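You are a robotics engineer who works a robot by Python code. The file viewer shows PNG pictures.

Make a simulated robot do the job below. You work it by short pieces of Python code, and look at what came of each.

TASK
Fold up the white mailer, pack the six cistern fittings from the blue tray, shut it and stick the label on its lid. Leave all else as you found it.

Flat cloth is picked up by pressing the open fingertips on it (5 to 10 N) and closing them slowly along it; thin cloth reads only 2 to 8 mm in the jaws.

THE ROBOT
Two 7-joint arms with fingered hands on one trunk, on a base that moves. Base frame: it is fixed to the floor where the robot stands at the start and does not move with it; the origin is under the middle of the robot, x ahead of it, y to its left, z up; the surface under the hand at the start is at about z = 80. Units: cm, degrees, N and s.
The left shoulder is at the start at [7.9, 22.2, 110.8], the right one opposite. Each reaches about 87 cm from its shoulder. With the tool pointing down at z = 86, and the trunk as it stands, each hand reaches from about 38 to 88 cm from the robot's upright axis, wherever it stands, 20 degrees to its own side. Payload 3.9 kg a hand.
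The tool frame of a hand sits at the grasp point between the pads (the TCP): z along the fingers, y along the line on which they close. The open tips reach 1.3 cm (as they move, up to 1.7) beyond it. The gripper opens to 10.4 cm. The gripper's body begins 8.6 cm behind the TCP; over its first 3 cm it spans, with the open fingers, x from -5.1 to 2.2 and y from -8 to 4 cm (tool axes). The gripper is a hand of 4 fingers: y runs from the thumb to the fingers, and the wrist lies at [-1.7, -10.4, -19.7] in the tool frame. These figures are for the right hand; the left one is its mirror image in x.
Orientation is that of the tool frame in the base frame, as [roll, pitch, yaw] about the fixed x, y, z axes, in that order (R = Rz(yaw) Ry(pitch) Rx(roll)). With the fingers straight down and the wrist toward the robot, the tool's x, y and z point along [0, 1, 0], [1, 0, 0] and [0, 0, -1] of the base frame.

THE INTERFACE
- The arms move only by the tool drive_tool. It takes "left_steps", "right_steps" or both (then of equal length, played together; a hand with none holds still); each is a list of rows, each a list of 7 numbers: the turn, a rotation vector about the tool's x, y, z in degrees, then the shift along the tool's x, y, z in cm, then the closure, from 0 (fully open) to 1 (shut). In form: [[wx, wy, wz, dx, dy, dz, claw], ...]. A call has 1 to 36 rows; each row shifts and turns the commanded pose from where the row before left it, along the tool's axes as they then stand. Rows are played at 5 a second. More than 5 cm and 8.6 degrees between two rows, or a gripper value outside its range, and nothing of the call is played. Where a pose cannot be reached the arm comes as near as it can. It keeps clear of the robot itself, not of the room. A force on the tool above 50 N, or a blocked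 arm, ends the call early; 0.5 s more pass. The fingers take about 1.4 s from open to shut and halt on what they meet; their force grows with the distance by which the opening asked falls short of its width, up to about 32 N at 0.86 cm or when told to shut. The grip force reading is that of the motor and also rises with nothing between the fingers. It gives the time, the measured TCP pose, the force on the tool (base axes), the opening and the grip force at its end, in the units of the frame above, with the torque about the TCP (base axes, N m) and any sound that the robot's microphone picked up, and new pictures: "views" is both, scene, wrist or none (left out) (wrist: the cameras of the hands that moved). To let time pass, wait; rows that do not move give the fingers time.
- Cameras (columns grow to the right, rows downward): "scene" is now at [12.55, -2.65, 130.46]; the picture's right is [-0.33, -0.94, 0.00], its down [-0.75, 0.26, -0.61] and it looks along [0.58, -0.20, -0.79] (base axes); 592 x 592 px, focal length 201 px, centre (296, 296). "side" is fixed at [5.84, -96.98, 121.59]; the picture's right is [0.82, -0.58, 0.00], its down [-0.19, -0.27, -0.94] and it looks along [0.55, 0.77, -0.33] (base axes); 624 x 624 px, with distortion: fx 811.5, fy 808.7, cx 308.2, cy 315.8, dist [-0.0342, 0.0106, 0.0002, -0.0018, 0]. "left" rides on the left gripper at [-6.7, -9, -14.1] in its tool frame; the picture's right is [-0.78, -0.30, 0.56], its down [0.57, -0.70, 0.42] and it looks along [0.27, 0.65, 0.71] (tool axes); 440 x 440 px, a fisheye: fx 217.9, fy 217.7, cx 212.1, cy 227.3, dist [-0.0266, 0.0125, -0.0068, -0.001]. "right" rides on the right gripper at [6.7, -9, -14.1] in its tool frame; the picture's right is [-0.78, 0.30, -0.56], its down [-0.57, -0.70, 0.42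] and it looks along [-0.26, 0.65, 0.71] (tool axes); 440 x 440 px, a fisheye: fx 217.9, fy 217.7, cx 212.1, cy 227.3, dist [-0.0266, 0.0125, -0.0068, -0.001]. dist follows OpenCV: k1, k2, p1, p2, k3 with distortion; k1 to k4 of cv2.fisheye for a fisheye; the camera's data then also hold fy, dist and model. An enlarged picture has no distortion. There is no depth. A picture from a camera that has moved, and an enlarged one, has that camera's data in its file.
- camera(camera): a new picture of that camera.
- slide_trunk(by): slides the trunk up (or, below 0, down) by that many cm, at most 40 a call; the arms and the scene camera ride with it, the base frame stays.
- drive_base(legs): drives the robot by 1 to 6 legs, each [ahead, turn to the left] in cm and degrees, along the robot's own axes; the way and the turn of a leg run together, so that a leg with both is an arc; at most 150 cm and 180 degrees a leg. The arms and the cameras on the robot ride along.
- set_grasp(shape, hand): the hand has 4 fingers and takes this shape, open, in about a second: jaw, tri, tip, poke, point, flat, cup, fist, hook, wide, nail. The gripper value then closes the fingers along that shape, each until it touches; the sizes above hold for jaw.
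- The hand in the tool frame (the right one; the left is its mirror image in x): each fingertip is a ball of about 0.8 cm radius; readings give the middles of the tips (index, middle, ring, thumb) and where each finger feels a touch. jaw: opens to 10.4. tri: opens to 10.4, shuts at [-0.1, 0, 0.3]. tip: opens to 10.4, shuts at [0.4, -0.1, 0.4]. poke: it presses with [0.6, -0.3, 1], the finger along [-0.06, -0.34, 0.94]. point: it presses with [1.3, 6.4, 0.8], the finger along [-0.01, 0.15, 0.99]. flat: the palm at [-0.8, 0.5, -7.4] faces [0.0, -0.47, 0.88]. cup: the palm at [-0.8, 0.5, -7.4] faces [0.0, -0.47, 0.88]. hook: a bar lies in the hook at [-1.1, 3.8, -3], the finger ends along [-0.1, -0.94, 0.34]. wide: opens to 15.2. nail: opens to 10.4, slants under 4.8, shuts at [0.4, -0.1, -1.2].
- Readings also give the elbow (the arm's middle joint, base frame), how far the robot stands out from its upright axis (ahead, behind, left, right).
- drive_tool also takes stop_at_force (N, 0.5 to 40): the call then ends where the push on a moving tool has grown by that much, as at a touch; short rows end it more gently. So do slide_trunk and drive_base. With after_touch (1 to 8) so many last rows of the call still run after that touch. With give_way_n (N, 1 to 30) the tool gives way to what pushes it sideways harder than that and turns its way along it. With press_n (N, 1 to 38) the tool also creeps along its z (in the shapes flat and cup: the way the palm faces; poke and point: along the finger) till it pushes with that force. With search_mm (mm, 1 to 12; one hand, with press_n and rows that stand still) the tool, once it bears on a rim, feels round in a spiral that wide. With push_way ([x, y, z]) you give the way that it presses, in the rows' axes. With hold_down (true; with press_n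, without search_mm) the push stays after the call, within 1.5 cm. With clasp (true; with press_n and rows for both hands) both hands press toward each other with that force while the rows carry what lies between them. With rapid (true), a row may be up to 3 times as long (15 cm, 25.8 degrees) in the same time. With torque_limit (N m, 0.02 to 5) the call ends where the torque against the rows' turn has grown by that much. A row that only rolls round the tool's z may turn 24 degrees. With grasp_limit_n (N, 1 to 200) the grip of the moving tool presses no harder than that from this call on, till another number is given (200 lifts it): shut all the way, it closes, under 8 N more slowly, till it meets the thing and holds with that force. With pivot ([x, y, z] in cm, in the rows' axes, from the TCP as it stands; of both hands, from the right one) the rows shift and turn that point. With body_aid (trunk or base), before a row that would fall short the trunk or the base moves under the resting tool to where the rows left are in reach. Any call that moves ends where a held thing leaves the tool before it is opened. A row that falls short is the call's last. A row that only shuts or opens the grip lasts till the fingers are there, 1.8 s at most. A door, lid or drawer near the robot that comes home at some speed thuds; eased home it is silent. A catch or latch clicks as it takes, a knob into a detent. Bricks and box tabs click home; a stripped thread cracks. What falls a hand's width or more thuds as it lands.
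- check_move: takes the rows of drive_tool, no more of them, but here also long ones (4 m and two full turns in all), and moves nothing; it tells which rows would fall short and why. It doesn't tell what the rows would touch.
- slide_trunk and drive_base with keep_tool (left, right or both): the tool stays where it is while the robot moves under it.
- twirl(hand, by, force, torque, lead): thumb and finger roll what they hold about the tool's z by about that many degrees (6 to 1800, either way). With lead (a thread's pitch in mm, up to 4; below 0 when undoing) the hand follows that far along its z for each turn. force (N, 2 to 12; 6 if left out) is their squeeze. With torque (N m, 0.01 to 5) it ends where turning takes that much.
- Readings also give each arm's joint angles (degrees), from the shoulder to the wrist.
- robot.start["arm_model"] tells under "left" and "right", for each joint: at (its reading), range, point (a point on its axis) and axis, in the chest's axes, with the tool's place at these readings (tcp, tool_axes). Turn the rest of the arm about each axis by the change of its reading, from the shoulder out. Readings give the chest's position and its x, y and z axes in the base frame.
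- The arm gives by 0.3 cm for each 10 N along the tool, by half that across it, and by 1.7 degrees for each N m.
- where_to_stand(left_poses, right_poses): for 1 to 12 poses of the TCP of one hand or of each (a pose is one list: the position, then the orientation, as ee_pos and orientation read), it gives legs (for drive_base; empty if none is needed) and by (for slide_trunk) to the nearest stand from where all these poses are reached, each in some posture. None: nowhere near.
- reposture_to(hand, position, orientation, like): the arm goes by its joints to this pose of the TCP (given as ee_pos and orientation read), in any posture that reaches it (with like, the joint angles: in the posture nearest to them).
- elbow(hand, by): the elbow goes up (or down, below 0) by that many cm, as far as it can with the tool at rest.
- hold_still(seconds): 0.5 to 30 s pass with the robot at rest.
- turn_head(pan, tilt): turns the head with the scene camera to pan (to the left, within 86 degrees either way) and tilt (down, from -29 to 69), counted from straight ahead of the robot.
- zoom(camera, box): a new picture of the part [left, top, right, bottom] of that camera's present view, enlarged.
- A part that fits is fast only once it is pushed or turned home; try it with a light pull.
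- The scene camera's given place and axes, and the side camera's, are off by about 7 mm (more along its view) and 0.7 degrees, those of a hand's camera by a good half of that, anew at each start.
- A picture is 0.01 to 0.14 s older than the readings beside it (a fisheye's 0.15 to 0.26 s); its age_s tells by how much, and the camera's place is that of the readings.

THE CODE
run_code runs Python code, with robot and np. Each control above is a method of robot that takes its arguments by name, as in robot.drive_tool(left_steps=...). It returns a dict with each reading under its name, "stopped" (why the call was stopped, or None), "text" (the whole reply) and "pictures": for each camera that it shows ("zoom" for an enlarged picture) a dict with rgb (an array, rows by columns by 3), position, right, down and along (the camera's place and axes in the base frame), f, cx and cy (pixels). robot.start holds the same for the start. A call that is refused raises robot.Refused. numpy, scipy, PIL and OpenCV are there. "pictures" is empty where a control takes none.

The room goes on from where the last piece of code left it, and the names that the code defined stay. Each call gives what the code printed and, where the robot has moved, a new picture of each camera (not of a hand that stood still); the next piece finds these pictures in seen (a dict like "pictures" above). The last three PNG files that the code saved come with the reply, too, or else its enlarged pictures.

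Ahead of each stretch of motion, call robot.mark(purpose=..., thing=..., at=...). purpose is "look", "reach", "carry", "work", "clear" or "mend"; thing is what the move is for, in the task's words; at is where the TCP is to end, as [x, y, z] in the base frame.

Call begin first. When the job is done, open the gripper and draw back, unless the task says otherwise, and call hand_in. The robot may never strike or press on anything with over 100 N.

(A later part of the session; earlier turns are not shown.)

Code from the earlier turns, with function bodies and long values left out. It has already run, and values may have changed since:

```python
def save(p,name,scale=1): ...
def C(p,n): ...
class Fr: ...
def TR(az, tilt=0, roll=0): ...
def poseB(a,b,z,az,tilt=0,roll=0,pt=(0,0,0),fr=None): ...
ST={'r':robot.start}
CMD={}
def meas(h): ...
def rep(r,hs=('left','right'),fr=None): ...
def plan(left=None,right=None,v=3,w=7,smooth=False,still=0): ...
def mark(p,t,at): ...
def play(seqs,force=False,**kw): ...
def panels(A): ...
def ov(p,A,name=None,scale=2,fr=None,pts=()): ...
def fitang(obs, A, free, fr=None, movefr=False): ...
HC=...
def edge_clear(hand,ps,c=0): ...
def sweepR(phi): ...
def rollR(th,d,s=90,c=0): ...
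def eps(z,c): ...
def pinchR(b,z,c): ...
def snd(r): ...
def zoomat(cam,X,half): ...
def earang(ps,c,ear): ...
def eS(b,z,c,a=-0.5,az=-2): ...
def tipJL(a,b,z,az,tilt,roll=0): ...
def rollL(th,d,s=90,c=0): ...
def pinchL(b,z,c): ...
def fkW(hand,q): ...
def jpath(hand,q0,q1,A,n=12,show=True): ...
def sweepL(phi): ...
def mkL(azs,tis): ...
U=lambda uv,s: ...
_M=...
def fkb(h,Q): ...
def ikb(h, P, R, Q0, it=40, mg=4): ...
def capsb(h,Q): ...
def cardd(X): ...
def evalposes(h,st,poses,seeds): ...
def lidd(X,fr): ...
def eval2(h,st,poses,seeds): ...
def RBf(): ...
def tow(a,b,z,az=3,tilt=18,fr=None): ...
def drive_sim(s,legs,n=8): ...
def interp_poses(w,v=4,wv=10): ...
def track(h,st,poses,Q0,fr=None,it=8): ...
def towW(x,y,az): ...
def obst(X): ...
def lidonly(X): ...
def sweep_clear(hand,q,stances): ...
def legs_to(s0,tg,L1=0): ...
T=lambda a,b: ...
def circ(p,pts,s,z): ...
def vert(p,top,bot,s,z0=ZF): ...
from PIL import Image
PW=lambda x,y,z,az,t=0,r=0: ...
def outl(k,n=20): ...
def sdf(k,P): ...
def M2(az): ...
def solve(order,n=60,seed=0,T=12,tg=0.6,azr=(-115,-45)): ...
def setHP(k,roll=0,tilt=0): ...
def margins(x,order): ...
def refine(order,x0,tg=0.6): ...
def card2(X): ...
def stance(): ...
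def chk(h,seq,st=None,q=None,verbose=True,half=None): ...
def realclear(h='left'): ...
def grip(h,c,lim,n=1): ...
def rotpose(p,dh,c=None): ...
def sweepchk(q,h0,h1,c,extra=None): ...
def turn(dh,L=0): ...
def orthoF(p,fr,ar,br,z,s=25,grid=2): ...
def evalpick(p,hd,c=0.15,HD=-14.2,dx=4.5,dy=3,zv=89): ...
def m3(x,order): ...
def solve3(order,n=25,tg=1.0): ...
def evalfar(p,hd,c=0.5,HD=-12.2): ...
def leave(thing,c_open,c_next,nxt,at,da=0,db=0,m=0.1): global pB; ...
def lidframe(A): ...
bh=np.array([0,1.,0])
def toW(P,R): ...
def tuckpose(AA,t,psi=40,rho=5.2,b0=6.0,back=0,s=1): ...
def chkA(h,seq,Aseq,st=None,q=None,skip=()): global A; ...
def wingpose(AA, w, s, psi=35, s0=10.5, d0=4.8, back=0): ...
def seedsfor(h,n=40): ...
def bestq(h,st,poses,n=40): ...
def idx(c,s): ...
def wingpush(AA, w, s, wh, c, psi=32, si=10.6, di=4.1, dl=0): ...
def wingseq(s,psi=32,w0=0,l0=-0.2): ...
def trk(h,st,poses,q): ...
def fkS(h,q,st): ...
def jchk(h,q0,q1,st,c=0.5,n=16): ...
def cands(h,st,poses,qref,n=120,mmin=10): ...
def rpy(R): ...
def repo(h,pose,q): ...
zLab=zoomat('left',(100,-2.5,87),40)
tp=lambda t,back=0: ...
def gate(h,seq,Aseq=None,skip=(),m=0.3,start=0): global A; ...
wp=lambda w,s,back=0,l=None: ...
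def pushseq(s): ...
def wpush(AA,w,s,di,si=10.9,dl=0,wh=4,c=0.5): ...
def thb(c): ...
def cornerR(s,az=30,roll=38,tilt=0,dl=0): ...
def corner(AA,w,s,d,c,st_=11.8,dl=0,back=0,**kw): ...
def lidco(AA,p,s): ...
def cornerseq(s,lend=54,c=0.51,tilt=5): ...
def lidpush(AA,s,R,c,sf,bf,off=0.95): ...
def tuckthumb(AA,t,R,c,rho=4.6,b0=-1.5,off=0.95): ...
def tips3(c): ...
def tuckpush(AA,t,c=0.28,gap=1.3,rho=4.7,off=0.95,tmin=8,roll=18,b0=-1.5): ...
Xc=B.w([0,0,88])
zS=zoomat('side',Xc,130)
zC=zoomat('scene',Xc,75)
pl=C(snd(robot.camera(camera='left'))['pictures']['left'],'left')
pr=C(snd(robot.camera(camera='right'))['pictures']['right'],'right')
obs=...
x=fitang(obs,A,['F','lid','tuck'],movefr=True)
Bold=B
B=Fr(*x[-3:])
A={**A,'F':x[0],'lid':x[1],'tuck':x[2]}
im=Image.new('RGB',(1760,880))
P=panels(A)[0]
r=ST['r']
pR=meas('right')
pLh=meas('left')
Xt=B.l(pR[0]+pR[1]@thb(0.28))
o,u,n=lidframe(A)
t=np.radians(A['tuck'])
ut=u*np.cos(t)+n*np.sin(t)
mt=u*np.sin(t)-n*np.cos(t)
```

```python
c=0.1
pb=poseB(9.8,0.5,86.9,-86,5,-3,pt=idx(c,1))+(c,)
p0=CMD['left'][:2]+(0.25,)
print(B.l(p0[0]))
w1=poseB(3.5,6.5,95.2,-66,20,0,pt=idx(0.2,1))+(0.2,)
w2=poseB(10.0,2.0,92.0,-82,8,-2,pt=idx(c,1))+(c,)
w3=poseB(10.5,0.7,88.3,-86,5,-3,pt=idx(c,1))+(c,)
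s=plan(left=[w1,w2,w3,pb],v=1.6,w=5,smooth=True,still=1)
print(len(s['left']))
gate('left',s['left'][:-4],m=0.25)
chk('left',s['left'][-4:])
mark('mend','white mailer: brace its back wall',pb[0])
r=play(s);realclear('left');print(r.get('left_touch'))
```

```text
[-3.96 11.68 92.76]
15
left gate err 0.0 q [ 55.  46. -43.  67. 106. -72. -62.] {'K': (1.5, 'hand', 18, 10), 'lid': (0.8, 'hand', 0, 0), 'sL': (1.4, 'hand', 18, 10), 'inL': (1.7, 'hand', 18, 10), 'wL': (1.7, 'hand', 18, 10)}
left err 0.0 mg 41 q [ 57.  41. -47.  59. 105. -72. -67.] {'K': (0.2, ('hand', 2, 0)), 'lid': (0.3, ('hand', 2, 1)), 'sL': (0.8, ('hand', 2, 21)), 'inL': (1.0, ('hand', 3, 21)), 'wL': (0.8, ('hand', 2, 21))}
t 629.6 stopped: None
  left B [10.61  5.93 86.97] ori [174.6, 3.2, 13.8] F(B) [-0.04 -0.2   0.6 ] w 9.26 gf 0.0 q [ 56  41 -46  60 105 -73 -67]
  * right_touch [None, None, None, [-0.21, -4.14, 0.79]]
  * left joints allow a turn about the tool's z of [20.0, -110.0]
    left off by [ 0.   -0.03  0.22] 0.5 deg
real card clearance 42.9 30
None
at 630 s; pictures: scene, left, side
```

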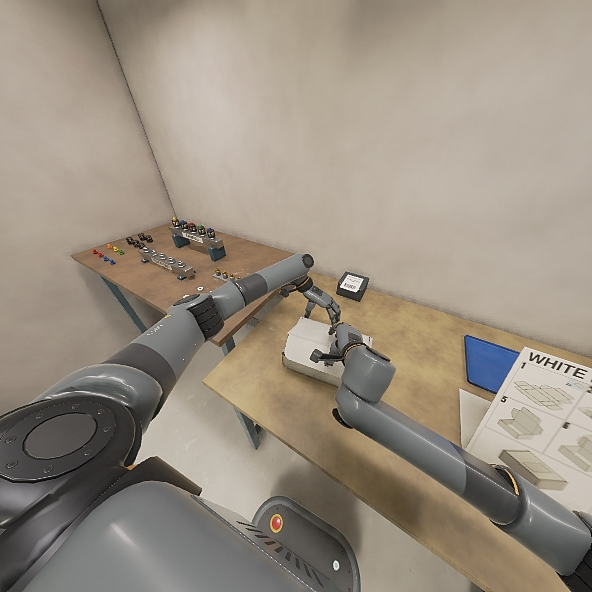

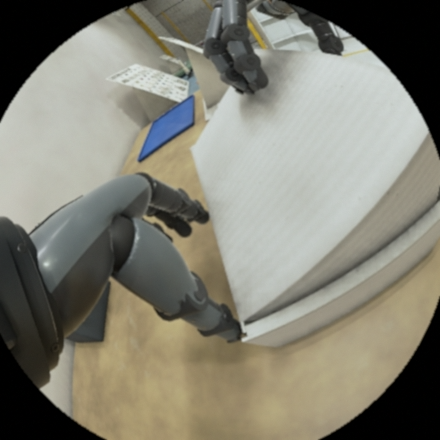

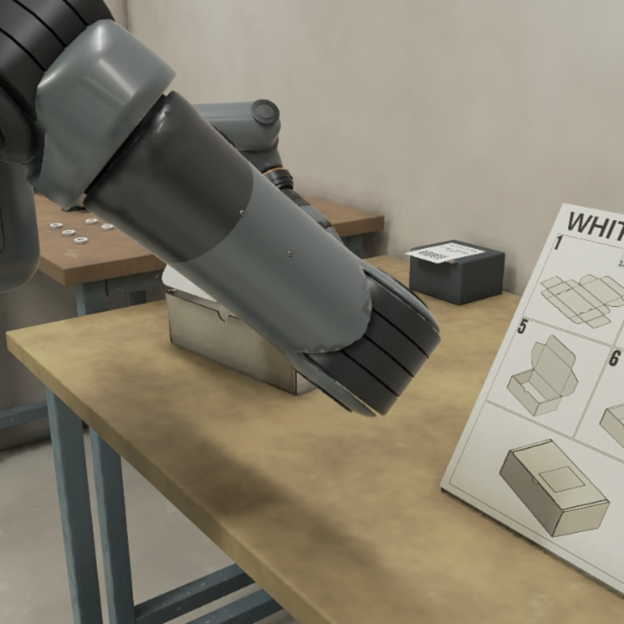

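```python
B0=B
Bs=Fr(*(B.w([0.3,0,0])[:2]),B.yaw)
print(B.l(CMD['right'][0]),B.l(meas('right')[0]))
def mk(ls,ts,rhos):
    S=[];AS=[];T=[]
    for l,t,rh in zip(ls,ts,rhos):
        AA={**A,'lid':l,'tuck':t};p,tl=tuckpush(AA,t,rho=rh,off=1.0,b0=-1.4);S.append(p);AS.append(AA);T.append(round(tl,1))
    return S,AS,T
B=Bs
k=np.linspace(0,1,9)[1:]
S,AS,T=mk(63.6-2.6*k**0.7,77+31*k,4.45-0.45*k)
print(T);print([B.l(p[0]).round(2).tolist() for p in S])
chkA('right',S,AS)
print('tip',panels(AS[-1])[0]['tuck'][3].round(2))
S2,AS2,T2=mk([63,65.5,68,70.5],[108,107,105.5,104],[4,4,4,4])
print(T2);print([B.l(p[0]).round(2).tolist() for p in S2]);chkA('right',S2,AS2)
print([panels(a)[0]['tuck'][3].round(2).tolist() for a in AS2])
B=B0
```

```text
[-5.36 -1.19 94.06] [-5.43 -1.26 94.26]
[13.5, 13.5, 13.4, 13.1, 12.8, 12.3, 11.7, 10.9]
[[-5.14, -1.26, 94.2], [-4.88, -1.26, 94.14], [-4.61, -1.26, 94.07], [-4.33, -1.26, 93.99], [-4.05, -1.26, 93.92], [-3.76, -1.25, 93.84], [-3.47, -1.25, 93.77], [-3.17, -1.25, 93.7]]
right err 0.0 mg 25 q [ 41.  29. -64. 115.   6. -72.  84.] {'lid': (0.3, 'hand', 9, {'lid': 63, 'tuck': 81, 'wL': 90}), 'tuck': (0.0, 'hand', 18, {'lid': 63, 'tuck': 81, 'wL': 90})}
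tip [-7.27 -9.6  89.16]
[13.0, 15.5, 18.1, 20.7]
[[-3.36, -1.26, 93.29], [-3.65, -1.26, 92.8], [-3.95, -1.26, 92.31], [-4.23, -1.27, 91.8]]
right err 0.0 mg 29 q [ 36.  31. -70. 115. -12. -66.  90.] {'F': (0.9, 'hand', 18, {'lid': 70, 'tuck': 104, 'wL': 90}), 'lid': (0.3, 'hand', 9, {'lid': 63, 'tuck': 108, 'wL': 90}), 'tuck': (-0.0, 'hand', 18, {'lid': 63, 'tuck': 108, 'wL': 90})}
[[-7.3, -9.6, 88.61], [-7.44, -9.6, 87.93], [-7.61, -9.6, 87.26], [-7.75, -9.6, 86.57]]
at 630 s; pictures: none, as the robot has not moved
```

```python
seq=[(p[0]-np.array([0,0,0.05]),p[1],p[2]) for p in S]
mark('work','white mailer: fold the tuck in',seq[-1][0])
r=play({'right':seq+[seq[-1]]});rep(r,('left',));print(r.get('left_touch'),r.get('right_touch'))
Xc=B.w([0,0,88])
zS=zoomat('side',B.w([-8,8,88]),70);zC=zoomat('scene',Xc,75)
pl=C(snd(robot.camera(camera='left'))['pictures']['left'],'left');pr=C(snd(robot.camera(camera='right'))['pictures']['right'],'right')
A1=AS[-1]
ov(zS,A1,'s.png',1.5,fr=Bs);ov(zC,A1,'c.png',1.5,fr=Bs)
im=Image.new('RGB',(1760,880));im.paste(ov(pl,A1,fr=Bs),(0,0));im.paste(ov(pr,A1,fr=Bs),(880,0));im.save('lr.png')
```

```text
t 631.9 stopped: None
  right B [-2.9  -1.42 93.85] ori [168.6, -17.9, 106.7] F(B) [-5.08  0.    1.2 ] w 7.4 gf 0.0 q [ 40  30 -64 116   6 -72  84]
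  * left_touch [[-1.87, 5.32, 0.21], None, None, None]
  * right_touch [None, None, None, [-0.25, -4.08, 0.61]]
  * right joints allow a turn about the tool's z of [60.0, -70.0]
    right off by [-0.03 -0.16  0.2 ] 0.2 deg
t 631.9 stopped: None
  left B [10.67  5.96 87.  ] ori [174.5, 3.2, 14.2] F(B) [ 3.03 -0.65  0.4 ] w 9.33 gf 0.1 q [ 56  41 -46  60 105 -73 -67]
  * left_touch [[-1.87, 5.32, 0.21], None, None, None]
  * right_touch [None, None, None, [-0.25, -4.08, 0.61]]
  * right joints allow a turn about the tool's z of [60.0, -70.0]
[[-1.87, 5.32, 0.21], None, None, None] [None, None, None, [-0.25, -4.08, 0.61]]
at 632 s; pictures: scene, right, side, s.png, c.png, lr.png
```

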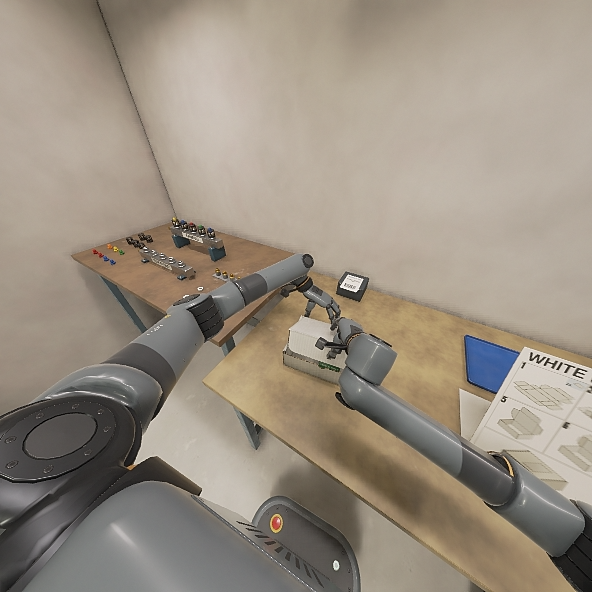

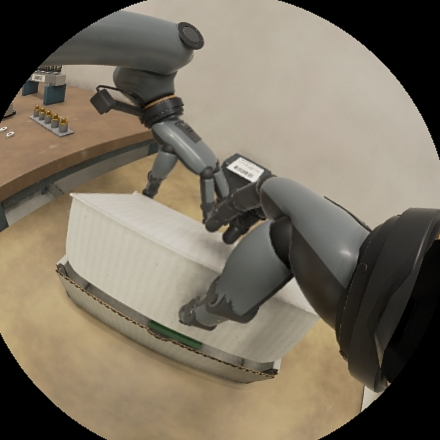

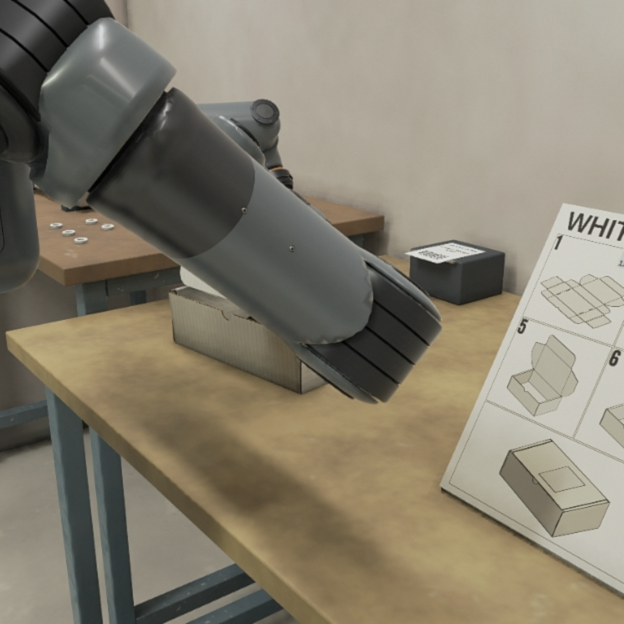

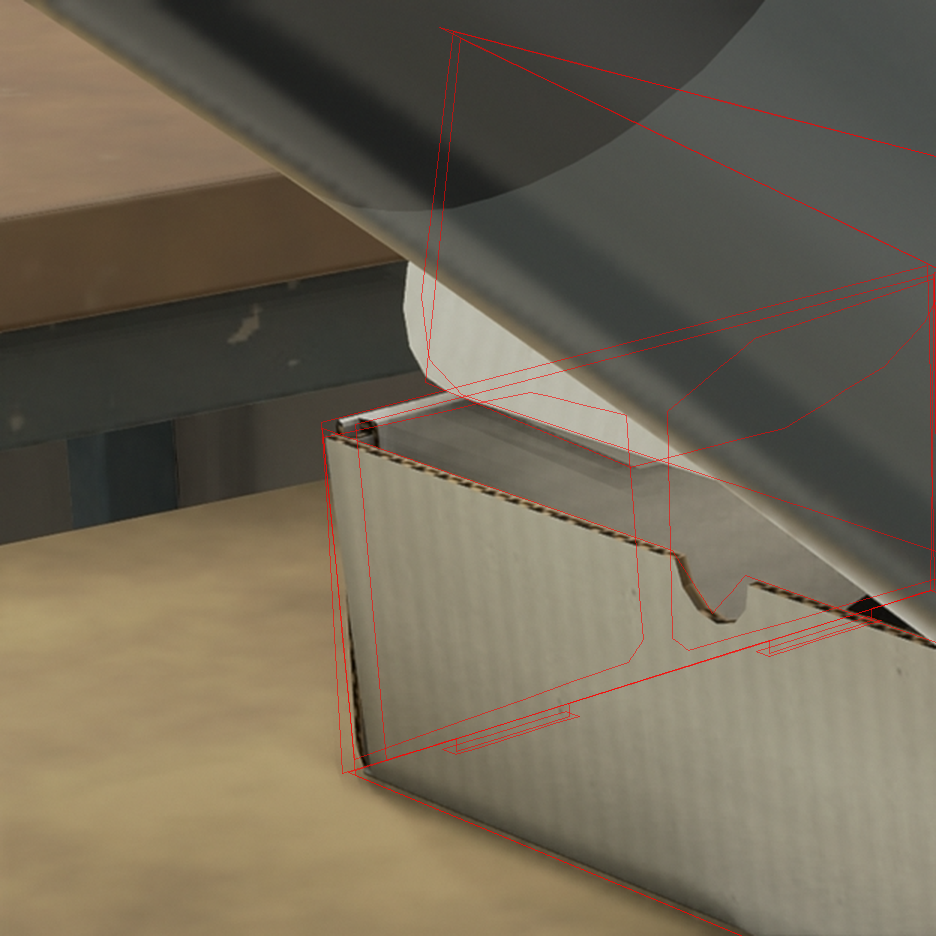

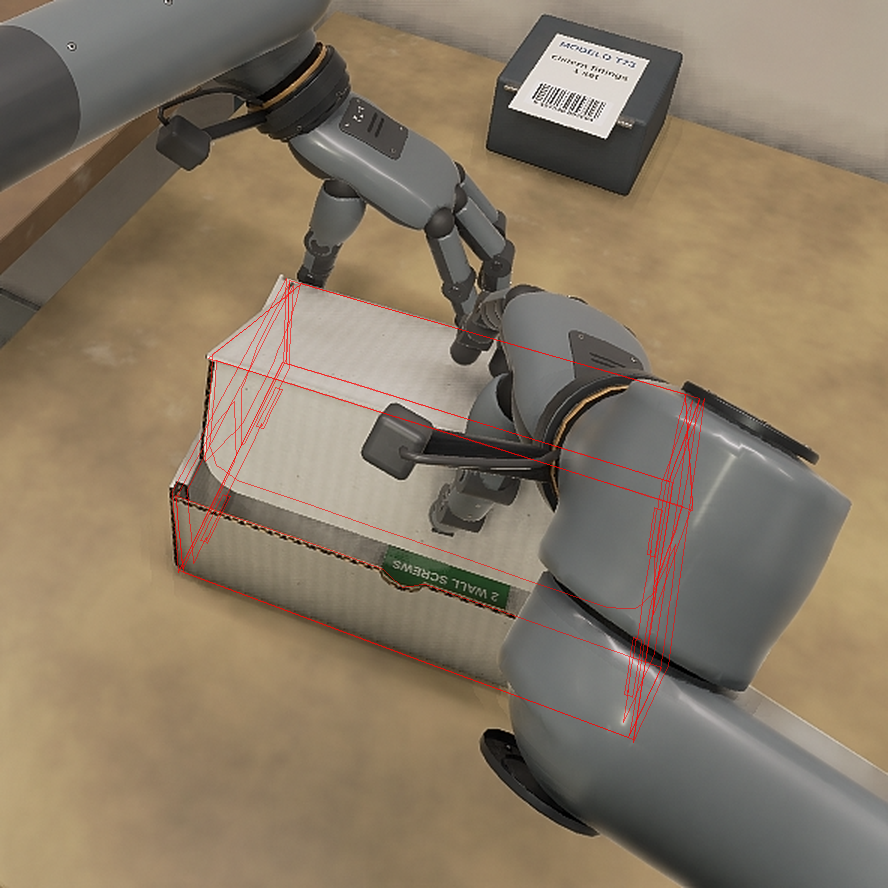

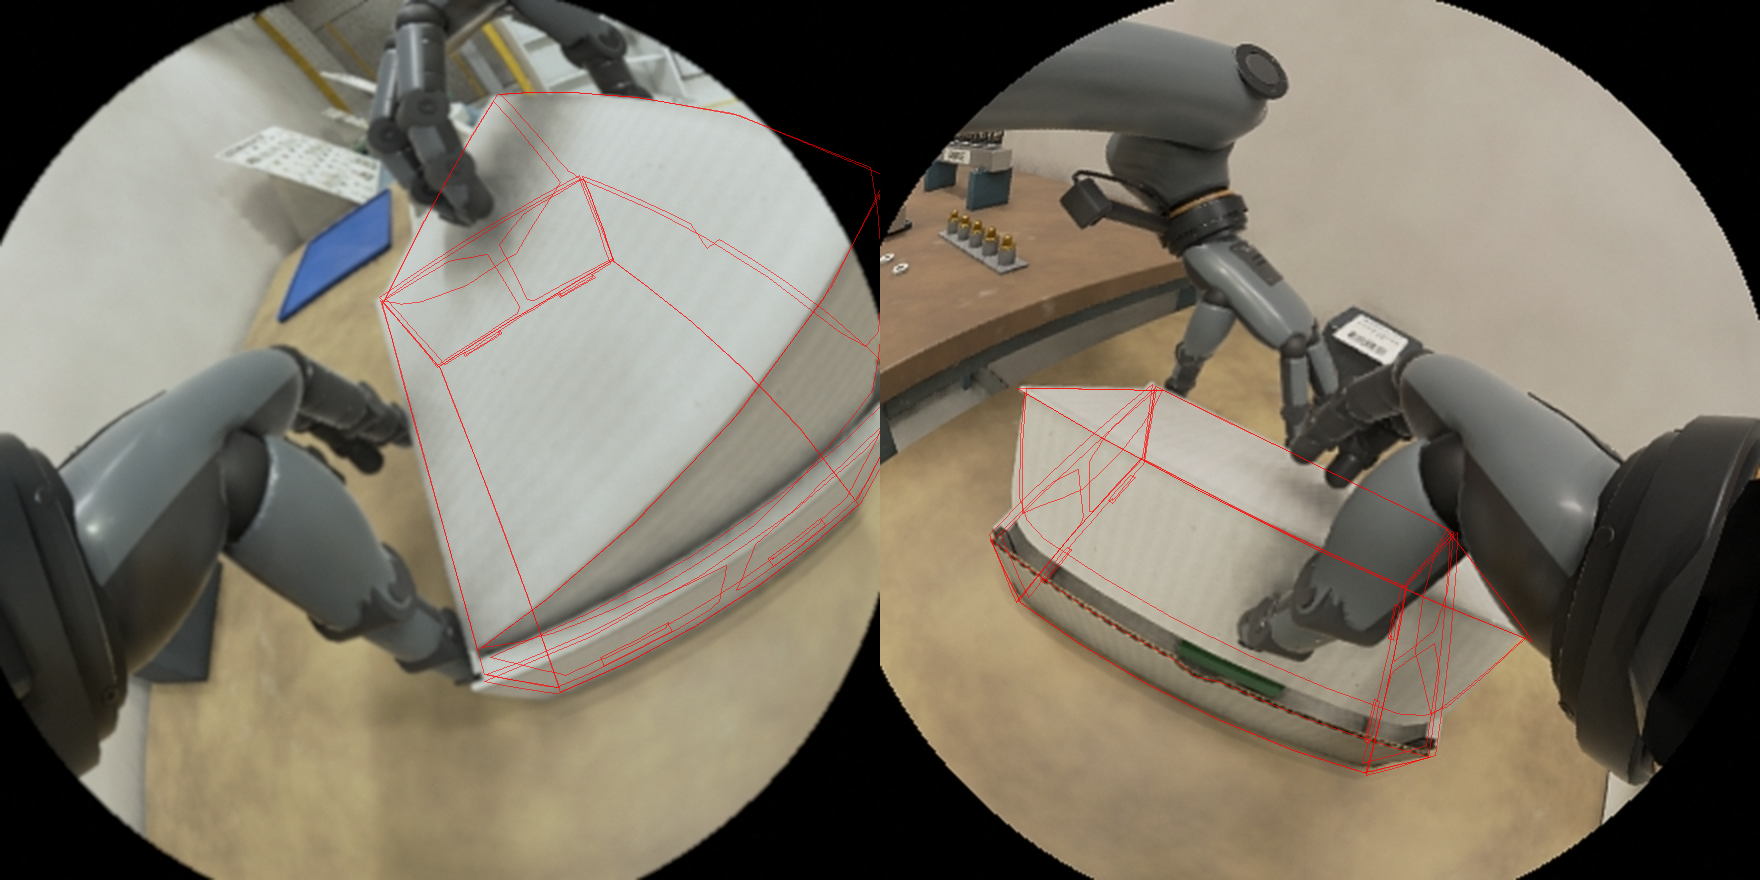

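```python
obs=[(zS,'base',3,(366,772),1.5),(zS,'F',5,(328,434),1.5),(zS,'F',4,(683,556),1.5),(zS,'F',2,(751,583),1.5),
     (zC,'F',5,(173,498),1.5),(zC,'base',3,(178,566),1.5),(zC,'lid',2,(209,354),1.5),
     (pr,'lid',2,(143,387),2),(pr,'F',5,(113,537),2),(pr,'F',1,(556,753),2),(pr,'lid',1,(645,638),2),
     (pl,'lid',1,(497,95),2),(pl,'lid',0,(383,299),2),
     (zC,'tuck',4,(230,492),1.5),(zS,'tuck',4,(465,398),1.5),(pr,'tuck',4,(160,543),2)]
A=dict(AS[-1]);B=Bs
x=fitang(obs,A,['F','lid','tuck'],movefr=True)
print(Bs.l(np.array([*x[3:5],0])))
Af={**A,'F':x[0],'lid':x[1],'tuck':x[2]};P=panels(Af)[0];print('tuck tip',P['tuck'][3].round(2),'wall top',P['F'][1].round(2))
assert P['tuck'][3][0]-P['F'][1][0]>0.6
A['F']=x[0]
S2,AS2,T2=mk([63,65.5,68,70.3],[109,108.5,107,105],[4,4,4,4])
seq=[(p[0]-np.array([0,0,0.05]),p[1],p[2]) for p in S2]
chkA('right',seq,AS2)
mark('work','white mailer: lower the lid, tuck inside the front wall',seq[-1][0])
r=play({'right':seq+[seq[-1]]});rep(r,('left',))
zS=zoomat('side',B.w([-8,8,88]),70);zC=zoomat('scene',Xc,75)
pl=C(snd(robot.camera(camera='left'))['pictures']['left'],'left');pr=C(snd(robot.camera(camera='right'))['pictures']['right'],'right')
A1=AS2[-1]
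save(zS,'s.png',1.5);save(zC,'c.png',1.5)
im=Image.new('RGB',(1760,880));im.paste(ov(pl,A1),(0,0));im.paste(ov(pr,A1),(880,0));im.save('lr.png')
```

```text
{'F': np.float64(87.1), 'lid': np.float64(61.4), 'tuck': np.float64(103.2)} [62.77 -8.37  9.93] res 0.42
[ 0.17 -0.06  0.  ]
tuck tip [-7.87 -9.6  89.2 ] wall top [ -8.8  -12.55  88.09]
right err 0.0 mg 29 q [ 35.  30. -69. 114. -11. -66.  89.] {'F': (0.9, 'hand', 18, {'lid': 70, 'tuck': 105, 'wL': 90}), 'lid': (0.2, 'hand', 9, {'lid': 63, 'tuck': 109, 'wL': 90}), 'tuck': (-0.0, 'hand', 18, {'lid': 63, 'tuck': 109, 'wL': 90})}
t 633.7 stopped: None
  right B [-4.19 -1.38 91.88] ori [158.5, -16.7, 109.5] F(B) [-3.86 -1.13  2.1 ] w 7.21 gf 0.1 q [ 36  31 -69 115 -11 -67  90]
  * left_touch [[-1.85, 5.37, 0.18], None, None, None]
  * right_touch [None, None, None, [-0.2, -3.81, 0.65]]
  * right joints allow a turn about the tool's z of [80.0, -250.0]
    right off by [-0.04 -0.11  0.11] 0.3 deg
t 633.7 stopped: None
  left B [10.31  5.87 86.89] ori [174.5, 3.2, 14.2] F(B) [2.09 0.33 1.1 ] w 9.23 gf 0.1 q [ 56  41 -46  60 105 -73 -66]
  * left_touch [[-1.85, 5.37, 0.18], None, None, None]
  * right_touch [None, None, None, [-0.2, -3.81, 0.65]]
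  * right joints allow a turn about the tool's z of [80.0, -250.0]
at 634 s; pictures: scene, right, side, s.png, c.png, lr.png
```

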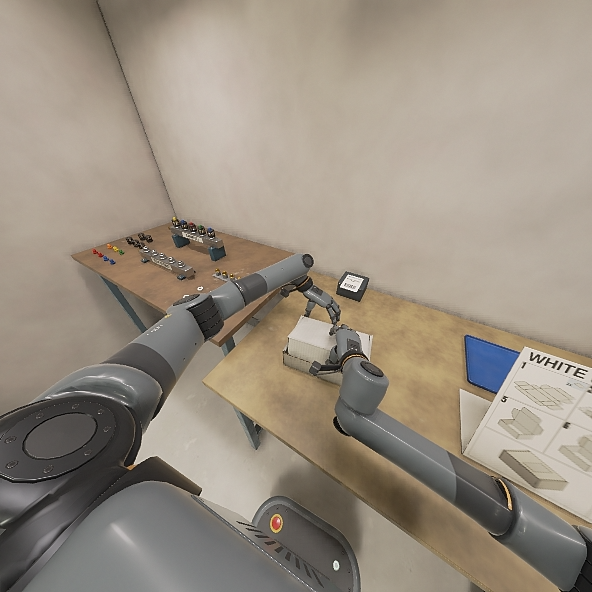

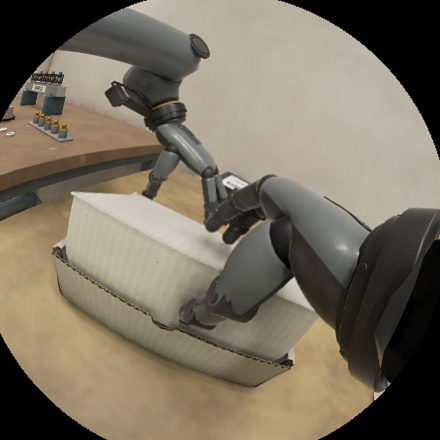

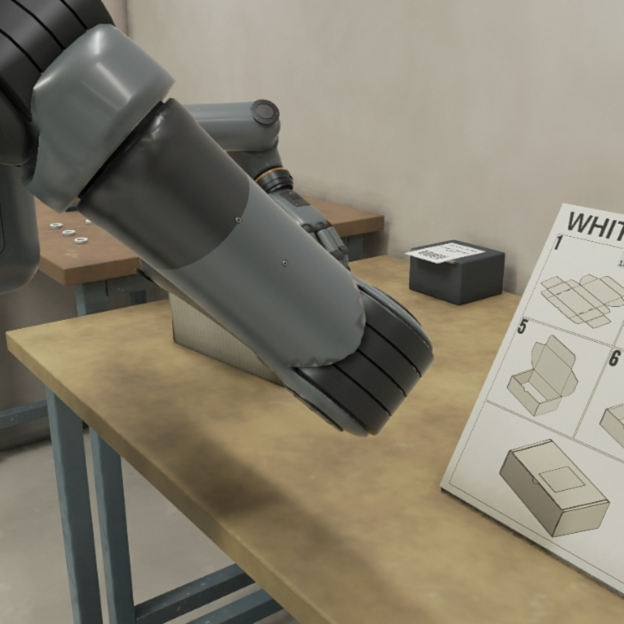

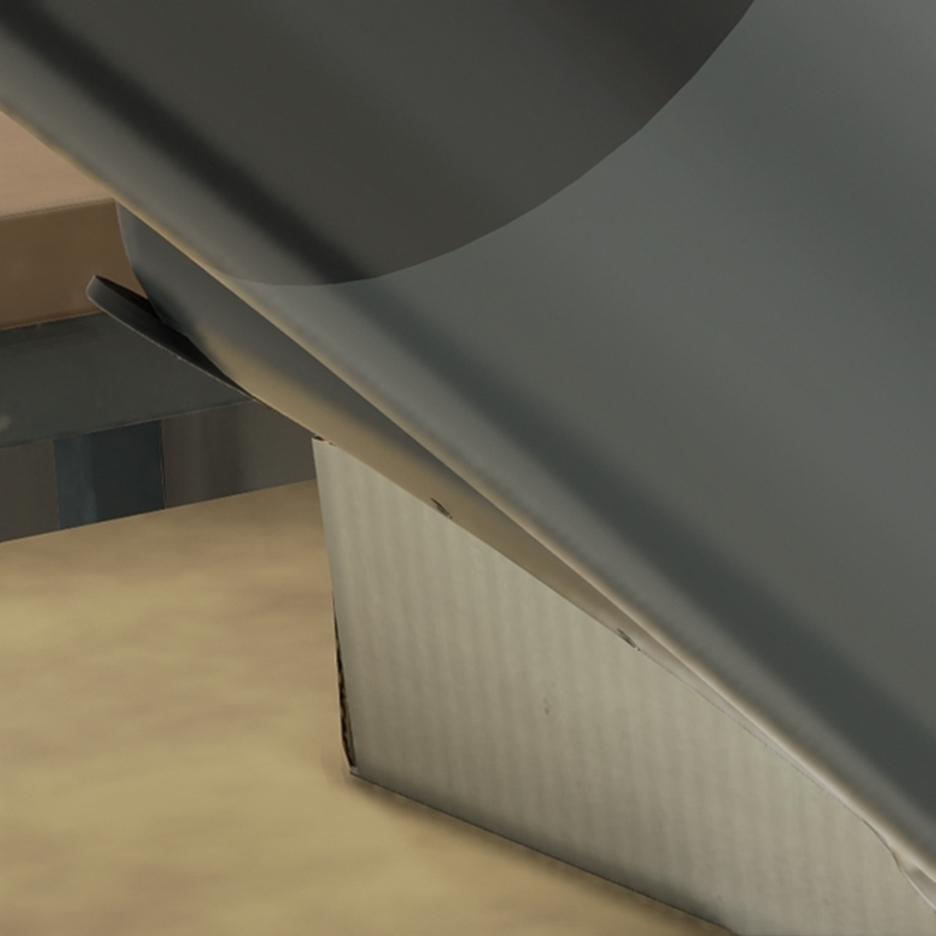

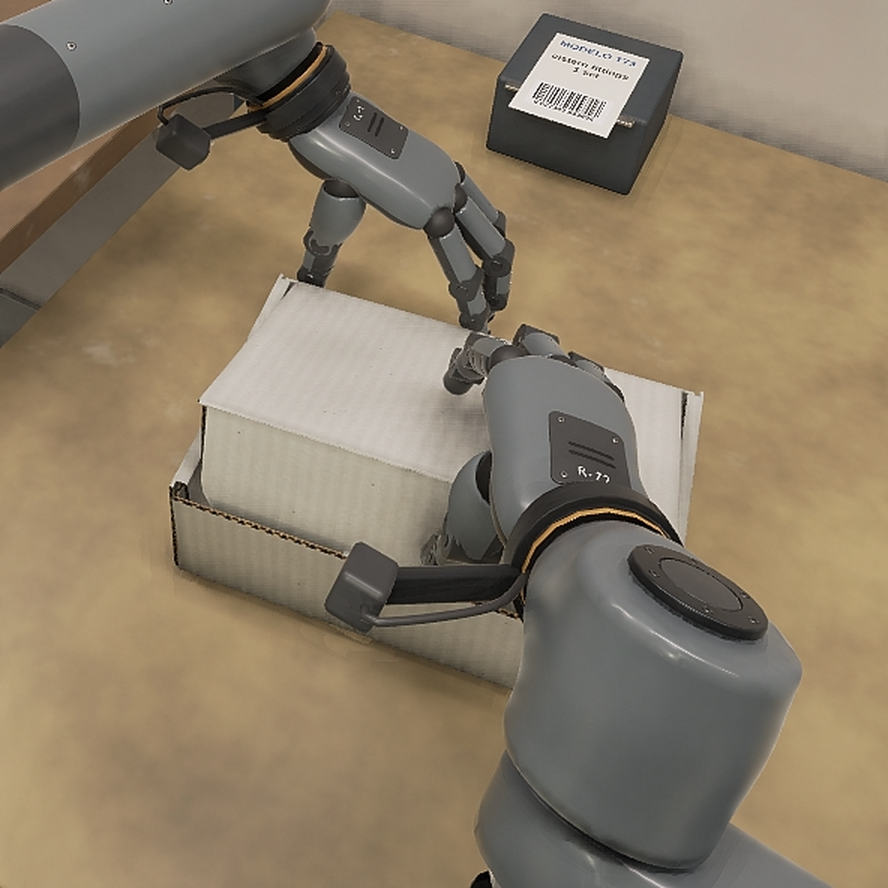

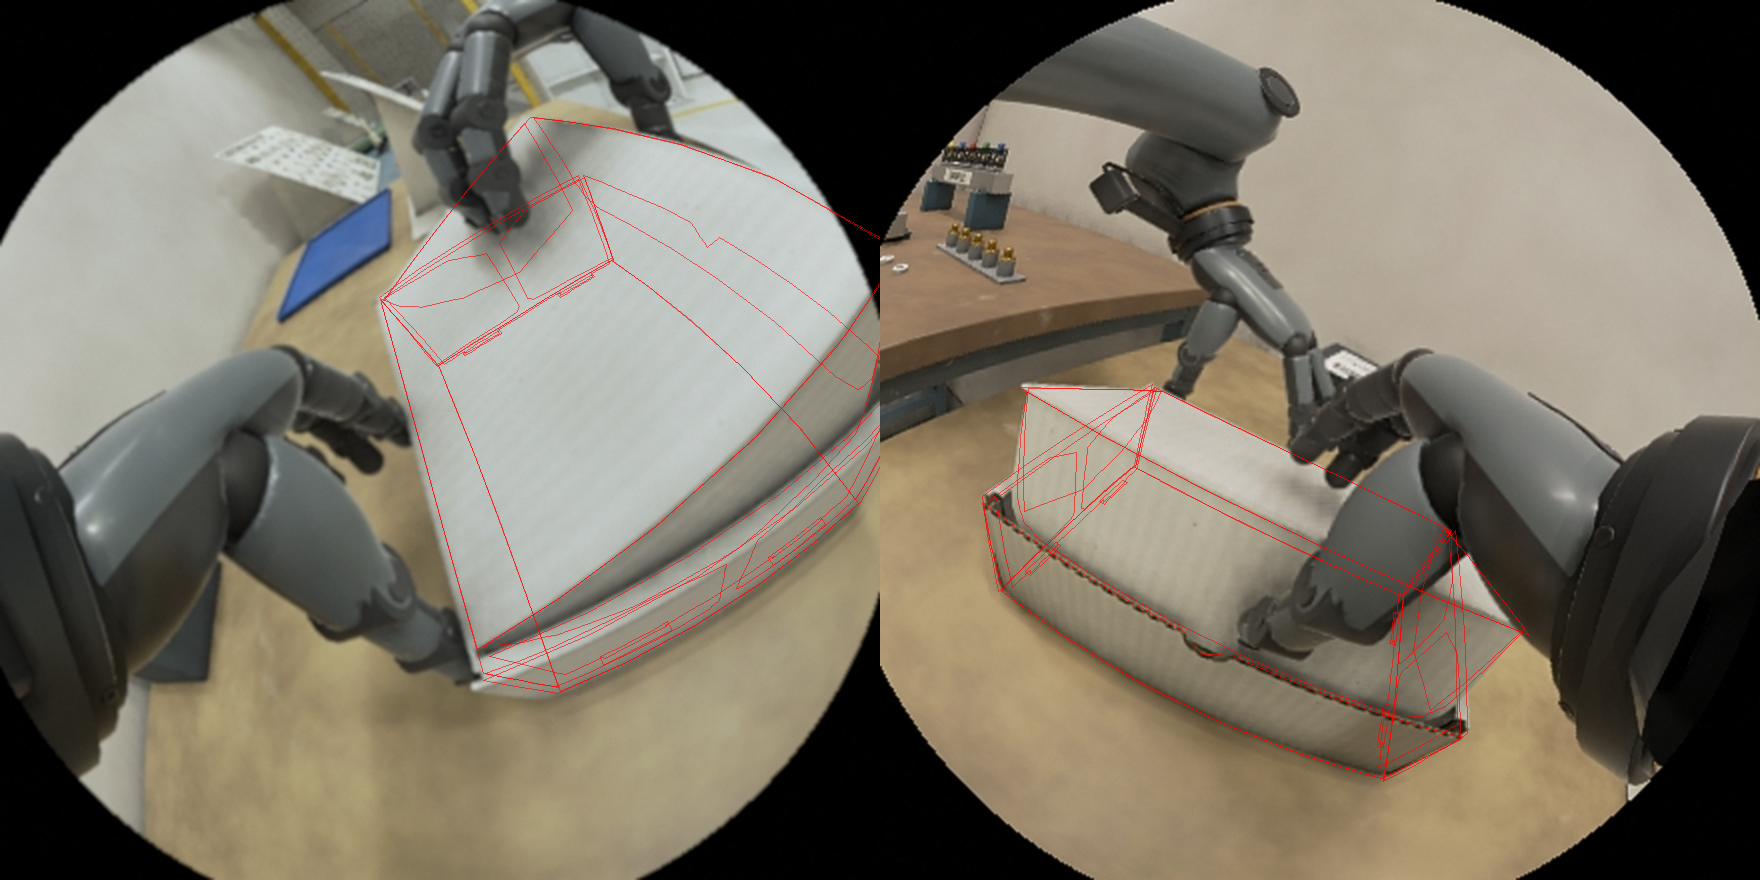

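```python
A=dict(AS2[-1]);A['tuck']=100
c=0.28
def mid(c): return np.array([-1.1,5.95-5.1*c,0.4])
def lidmid(AA,R,sf,bf,gap):
    o,u,n=lidframe(AA);X=B.w(o+sf*u+bf*bh);p=X-R@mid(c)
    T=B.l(p+tips3(c)@R.T);d=-((T-o)@n).max()
    return (p-B.R@n*(gap-d),R,c)
o,u,n=lidframe(A);p0=CMD['right'];T=B.l(p0[0]+tips3(c)@p0[1].T);print(((T-o)@u).round(2),((T-o)@n).round(2),T[:,1].round(2))
S3=[];AS3=[]
for l,sf,tl,ro,gap in[(70.3,10.2,20,16,1.3),(70.3,11.6,19,14,1.3),(70.3,12.8,18,12,1.25),(72,13.4,17,11,1.2),(75,13.5,16,10,1.2),(78,13.5,15,10,1.2),(81,13.5,14,10,1.2),(84,13.5,13,10,1.2),(86.5,13.5,12,10,1.2)]:
    AA={**A,'lid':l,'tuck':100-(l-70)*0.5};R=TR(B.yaw+3,tl,ro);S3.append(lidmid(AA,R,sf,-1.5,gap));AS3.append(AA)
    print(B.l(S3[-1][0]).round(2),B.l(S3[-1][0]+R@thb(c)).round(1))
chkA('right',S3,AS3)
AA={**A,'lid':92,'tuck':90};pe=lidmid(AA,TR(B.yaw+3,12,10),13.5,-1.5,1.2);print(B.l(pe[0]));chk('right',[pe])
print(_M['right']['rg'])
```

```text
[9.86 9.26 8.94] [-1.9  -1.45 -1.25] [ 0.1  -1.95 -4.22]
[-5.02 -0.79 92.1 ] [-9.2 -0.9 90.3]
[-6.36 -0.77 92.59] [-10.5  -0.9  90.9]
[-7.53 -0.74 92.95] [-11.7  -0.9  91.3]
[-8.29 -0.73 92.8 ] [-12.5  -0.9  91.2]
[-8.67 -0.72 92.24] [-12.9  -0.9  90.7]
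[-8.91 -0.72 91.65] [-13.2  -0.9  90.2]
[-9.13 -0.72 91.05] [-13.4  -0.9  89.7]
[-9.3  -0.73 90.44] [-13.6  -0.9  89.2]
[-9.42 -0.73 89.94] [-13.8  -0.9  88.7]
right err 0.0 mg 24 q [ 36.  26. -73. 118.  -5. -83.  86.] {'F': (1.3, 'hand', 18, {'lid': 70, 'tuck': 100, 'wL': 90}), 'lid': (0.2, 'hand', 30, {'lid': 70, 'tuck': 100, 'wL': 90}), 'tuck': (0.6, 'hand', 18, {'lid': 70, 'tuck': 100, 'wL': 90})}
[-9.57 -0.73 88.65]
right err 0.0 mg 27 q [ 36.  26. -74. 117.  -7. -82.  87.] {'F': (2.8, ('hand', 0, 0)), 'lid': (-1.2, ('hand', 0, 13)), 'tuck': (0.3, ('hand', 0, 15))}
[[ -66.  170.]
 [ -23.  147.]
 [-147.  147.]
 [   2.  144.]
 [-164.  164.]
 [-115.  115.]
 [-172.  172.]]
at 634 s; pictures: none, as the robot has not moved
```

```python
seq=list(S3)
for l in(88.5,90,91.2,92.2,93):
    AA={**A,'lid':l,'tuck':90};p=lidmid(AA,TR(B.yaw+3,12,10),13.5,-1.5,1.2);seq.append(p)
mark('work','white mailer: press the lid shut',seq[-2][0])
r=play({'right':seq},stop_at_force=11);rep(r,('left',))
zS=zoomat('side',B.w([-8,8,88]),70);zC=zoomat('scene',Xc,75)
pl=C(snd(robot.camera(camera='left'))['pictures']['left'],'left');pr=C(snd(robot.camera(camera='right'))['pictures']['right'],'right')
A1={**A,'lid':91,'tuck':90}
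save(zC,'c.png',1.5)
im=Image.new('RGB',(1760,880));im.paste(Image.fromarray(pl['rgb']).resize((880,880),Image.LANCZOS),(0,0));im.paste(Image.fromarray(pr['rgb']).resize((880,880),Image.LANCZOS),(880,0));im.save('lr.png')
p=meas('right');print(B.l(p[0]+np.array(ST['r']['right_fingertips'])@p[1].T).round(2))
```

```text
t 638.2 stopped: None
  right B [-9.5  -0.87 88.54] ori [167.2, -9.7, 105.6] F(B) [0.89 0.45 1.  ] w 7.37 gf 0.1 q [ 35  26 -74 117  -8 -81  86]
  * left_touch [[-2.07, 5.92, 0.01], None, None, None]
  * right_touch [None, [-1.6, 4.36, 1.31], None, None]
  * right joints allow a turn about the tool's z of [50.0, -180.0]
    right off by [ 0.09 -0.14  0.13] 0.6 deg
t 638.2 stopped: None
  left B [10.28  5.88 86.84] ori [174.6, 3.2, 14.0] F(B) [ 0.3  -0.05 -0.6 ] w 9.07 gf 0.0 q [ 56  41 -46  60 105 -73 -67]
  * left_touch [[-2.07, 5.92, 0.01], None, None, None]
  * right_touch [None, [-1.6, 4.36, 1.31], None, None]
  * right joints allow a turn about the tool's z of [50.0, -180.0]
[[ -5.17   0.55  89.37]
 [ -5.03  -1.55  88.9 ]
 [ -4.83  -3.83  88.95]
 [-13.93  -1.11  87.21]]
at 638 s; pictures: scene, right, side, c.png, lr.png
```

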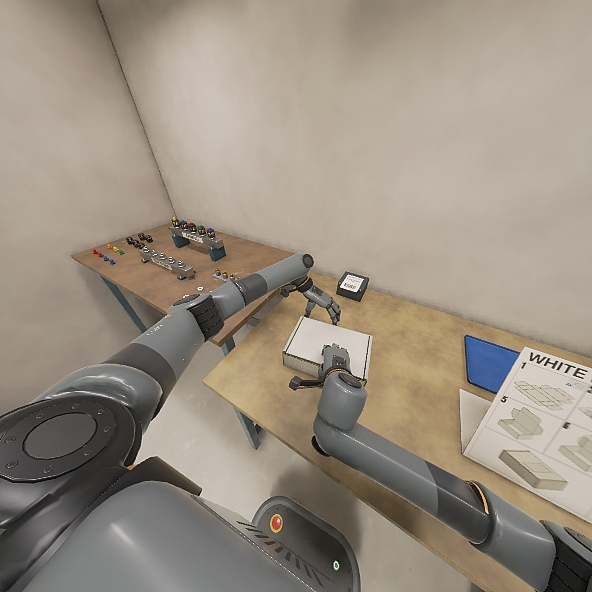

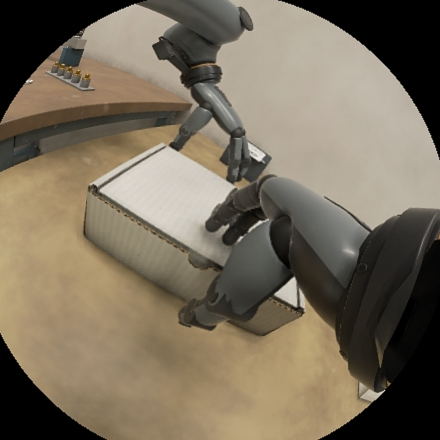

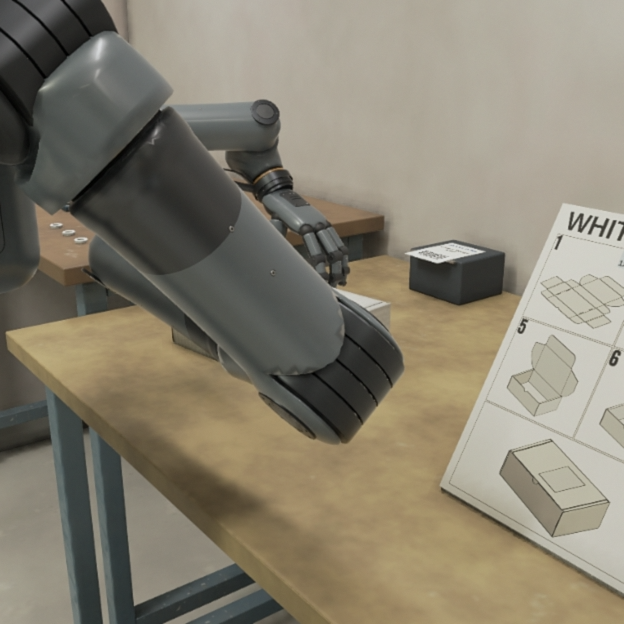

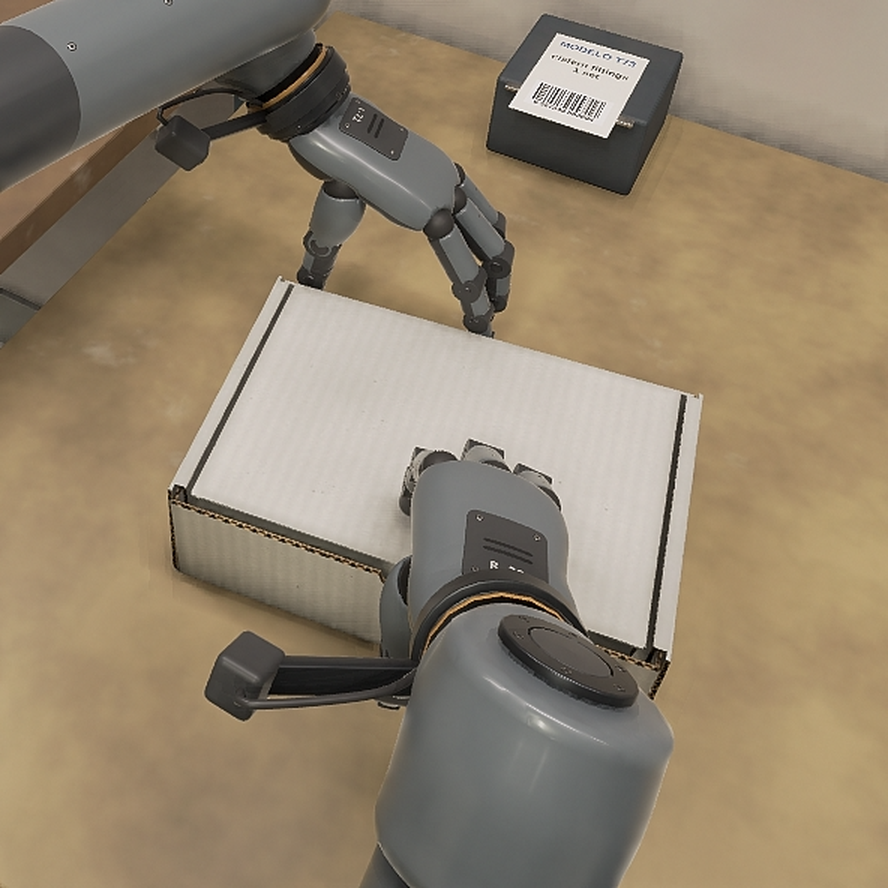

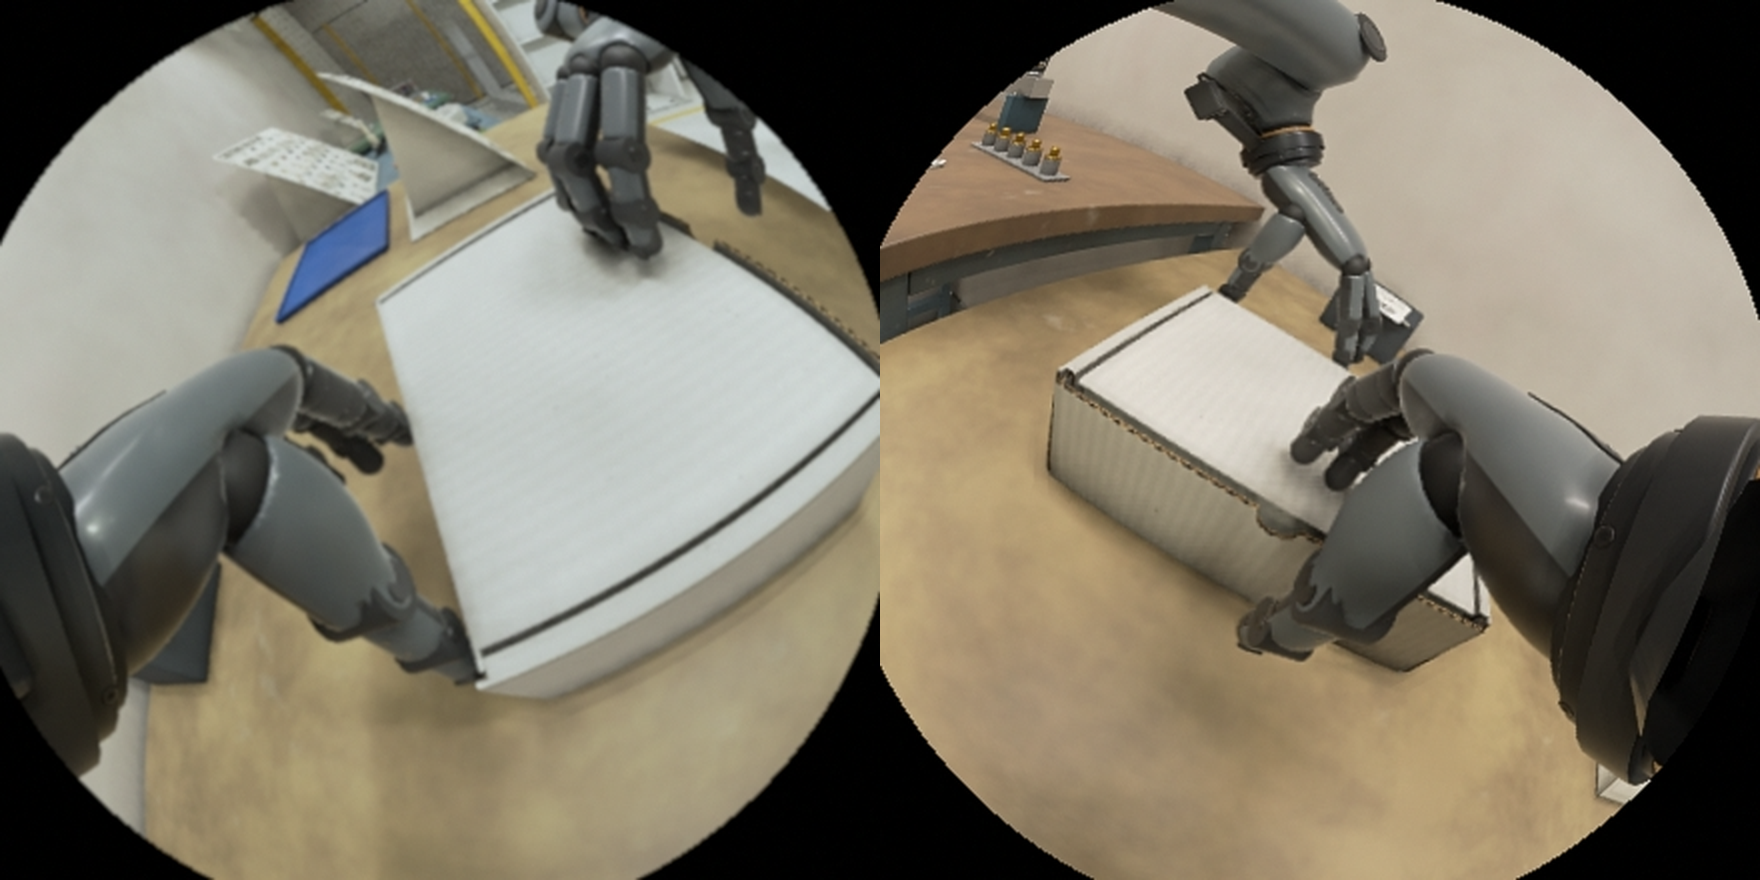

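```python
XL=np.array([99,-2.6,86])
z1=zoomat('side',XL,55);z2=zoomat('scene',XL,25)
save(z1,'s.png',1.5);save(z2,'c.png',1.5)
save(zLab,'l0.png',1.5)
for nm in('zLab','zLabR'):print(nm,np.round(globals()[nm]['position'],1))
```

```text
zLab [ 59.8  12.1 121.4]
zLabR [ 69.3 -24.9 132. ]
at 638 s; pictures: s.png, c.png, l0.png
```

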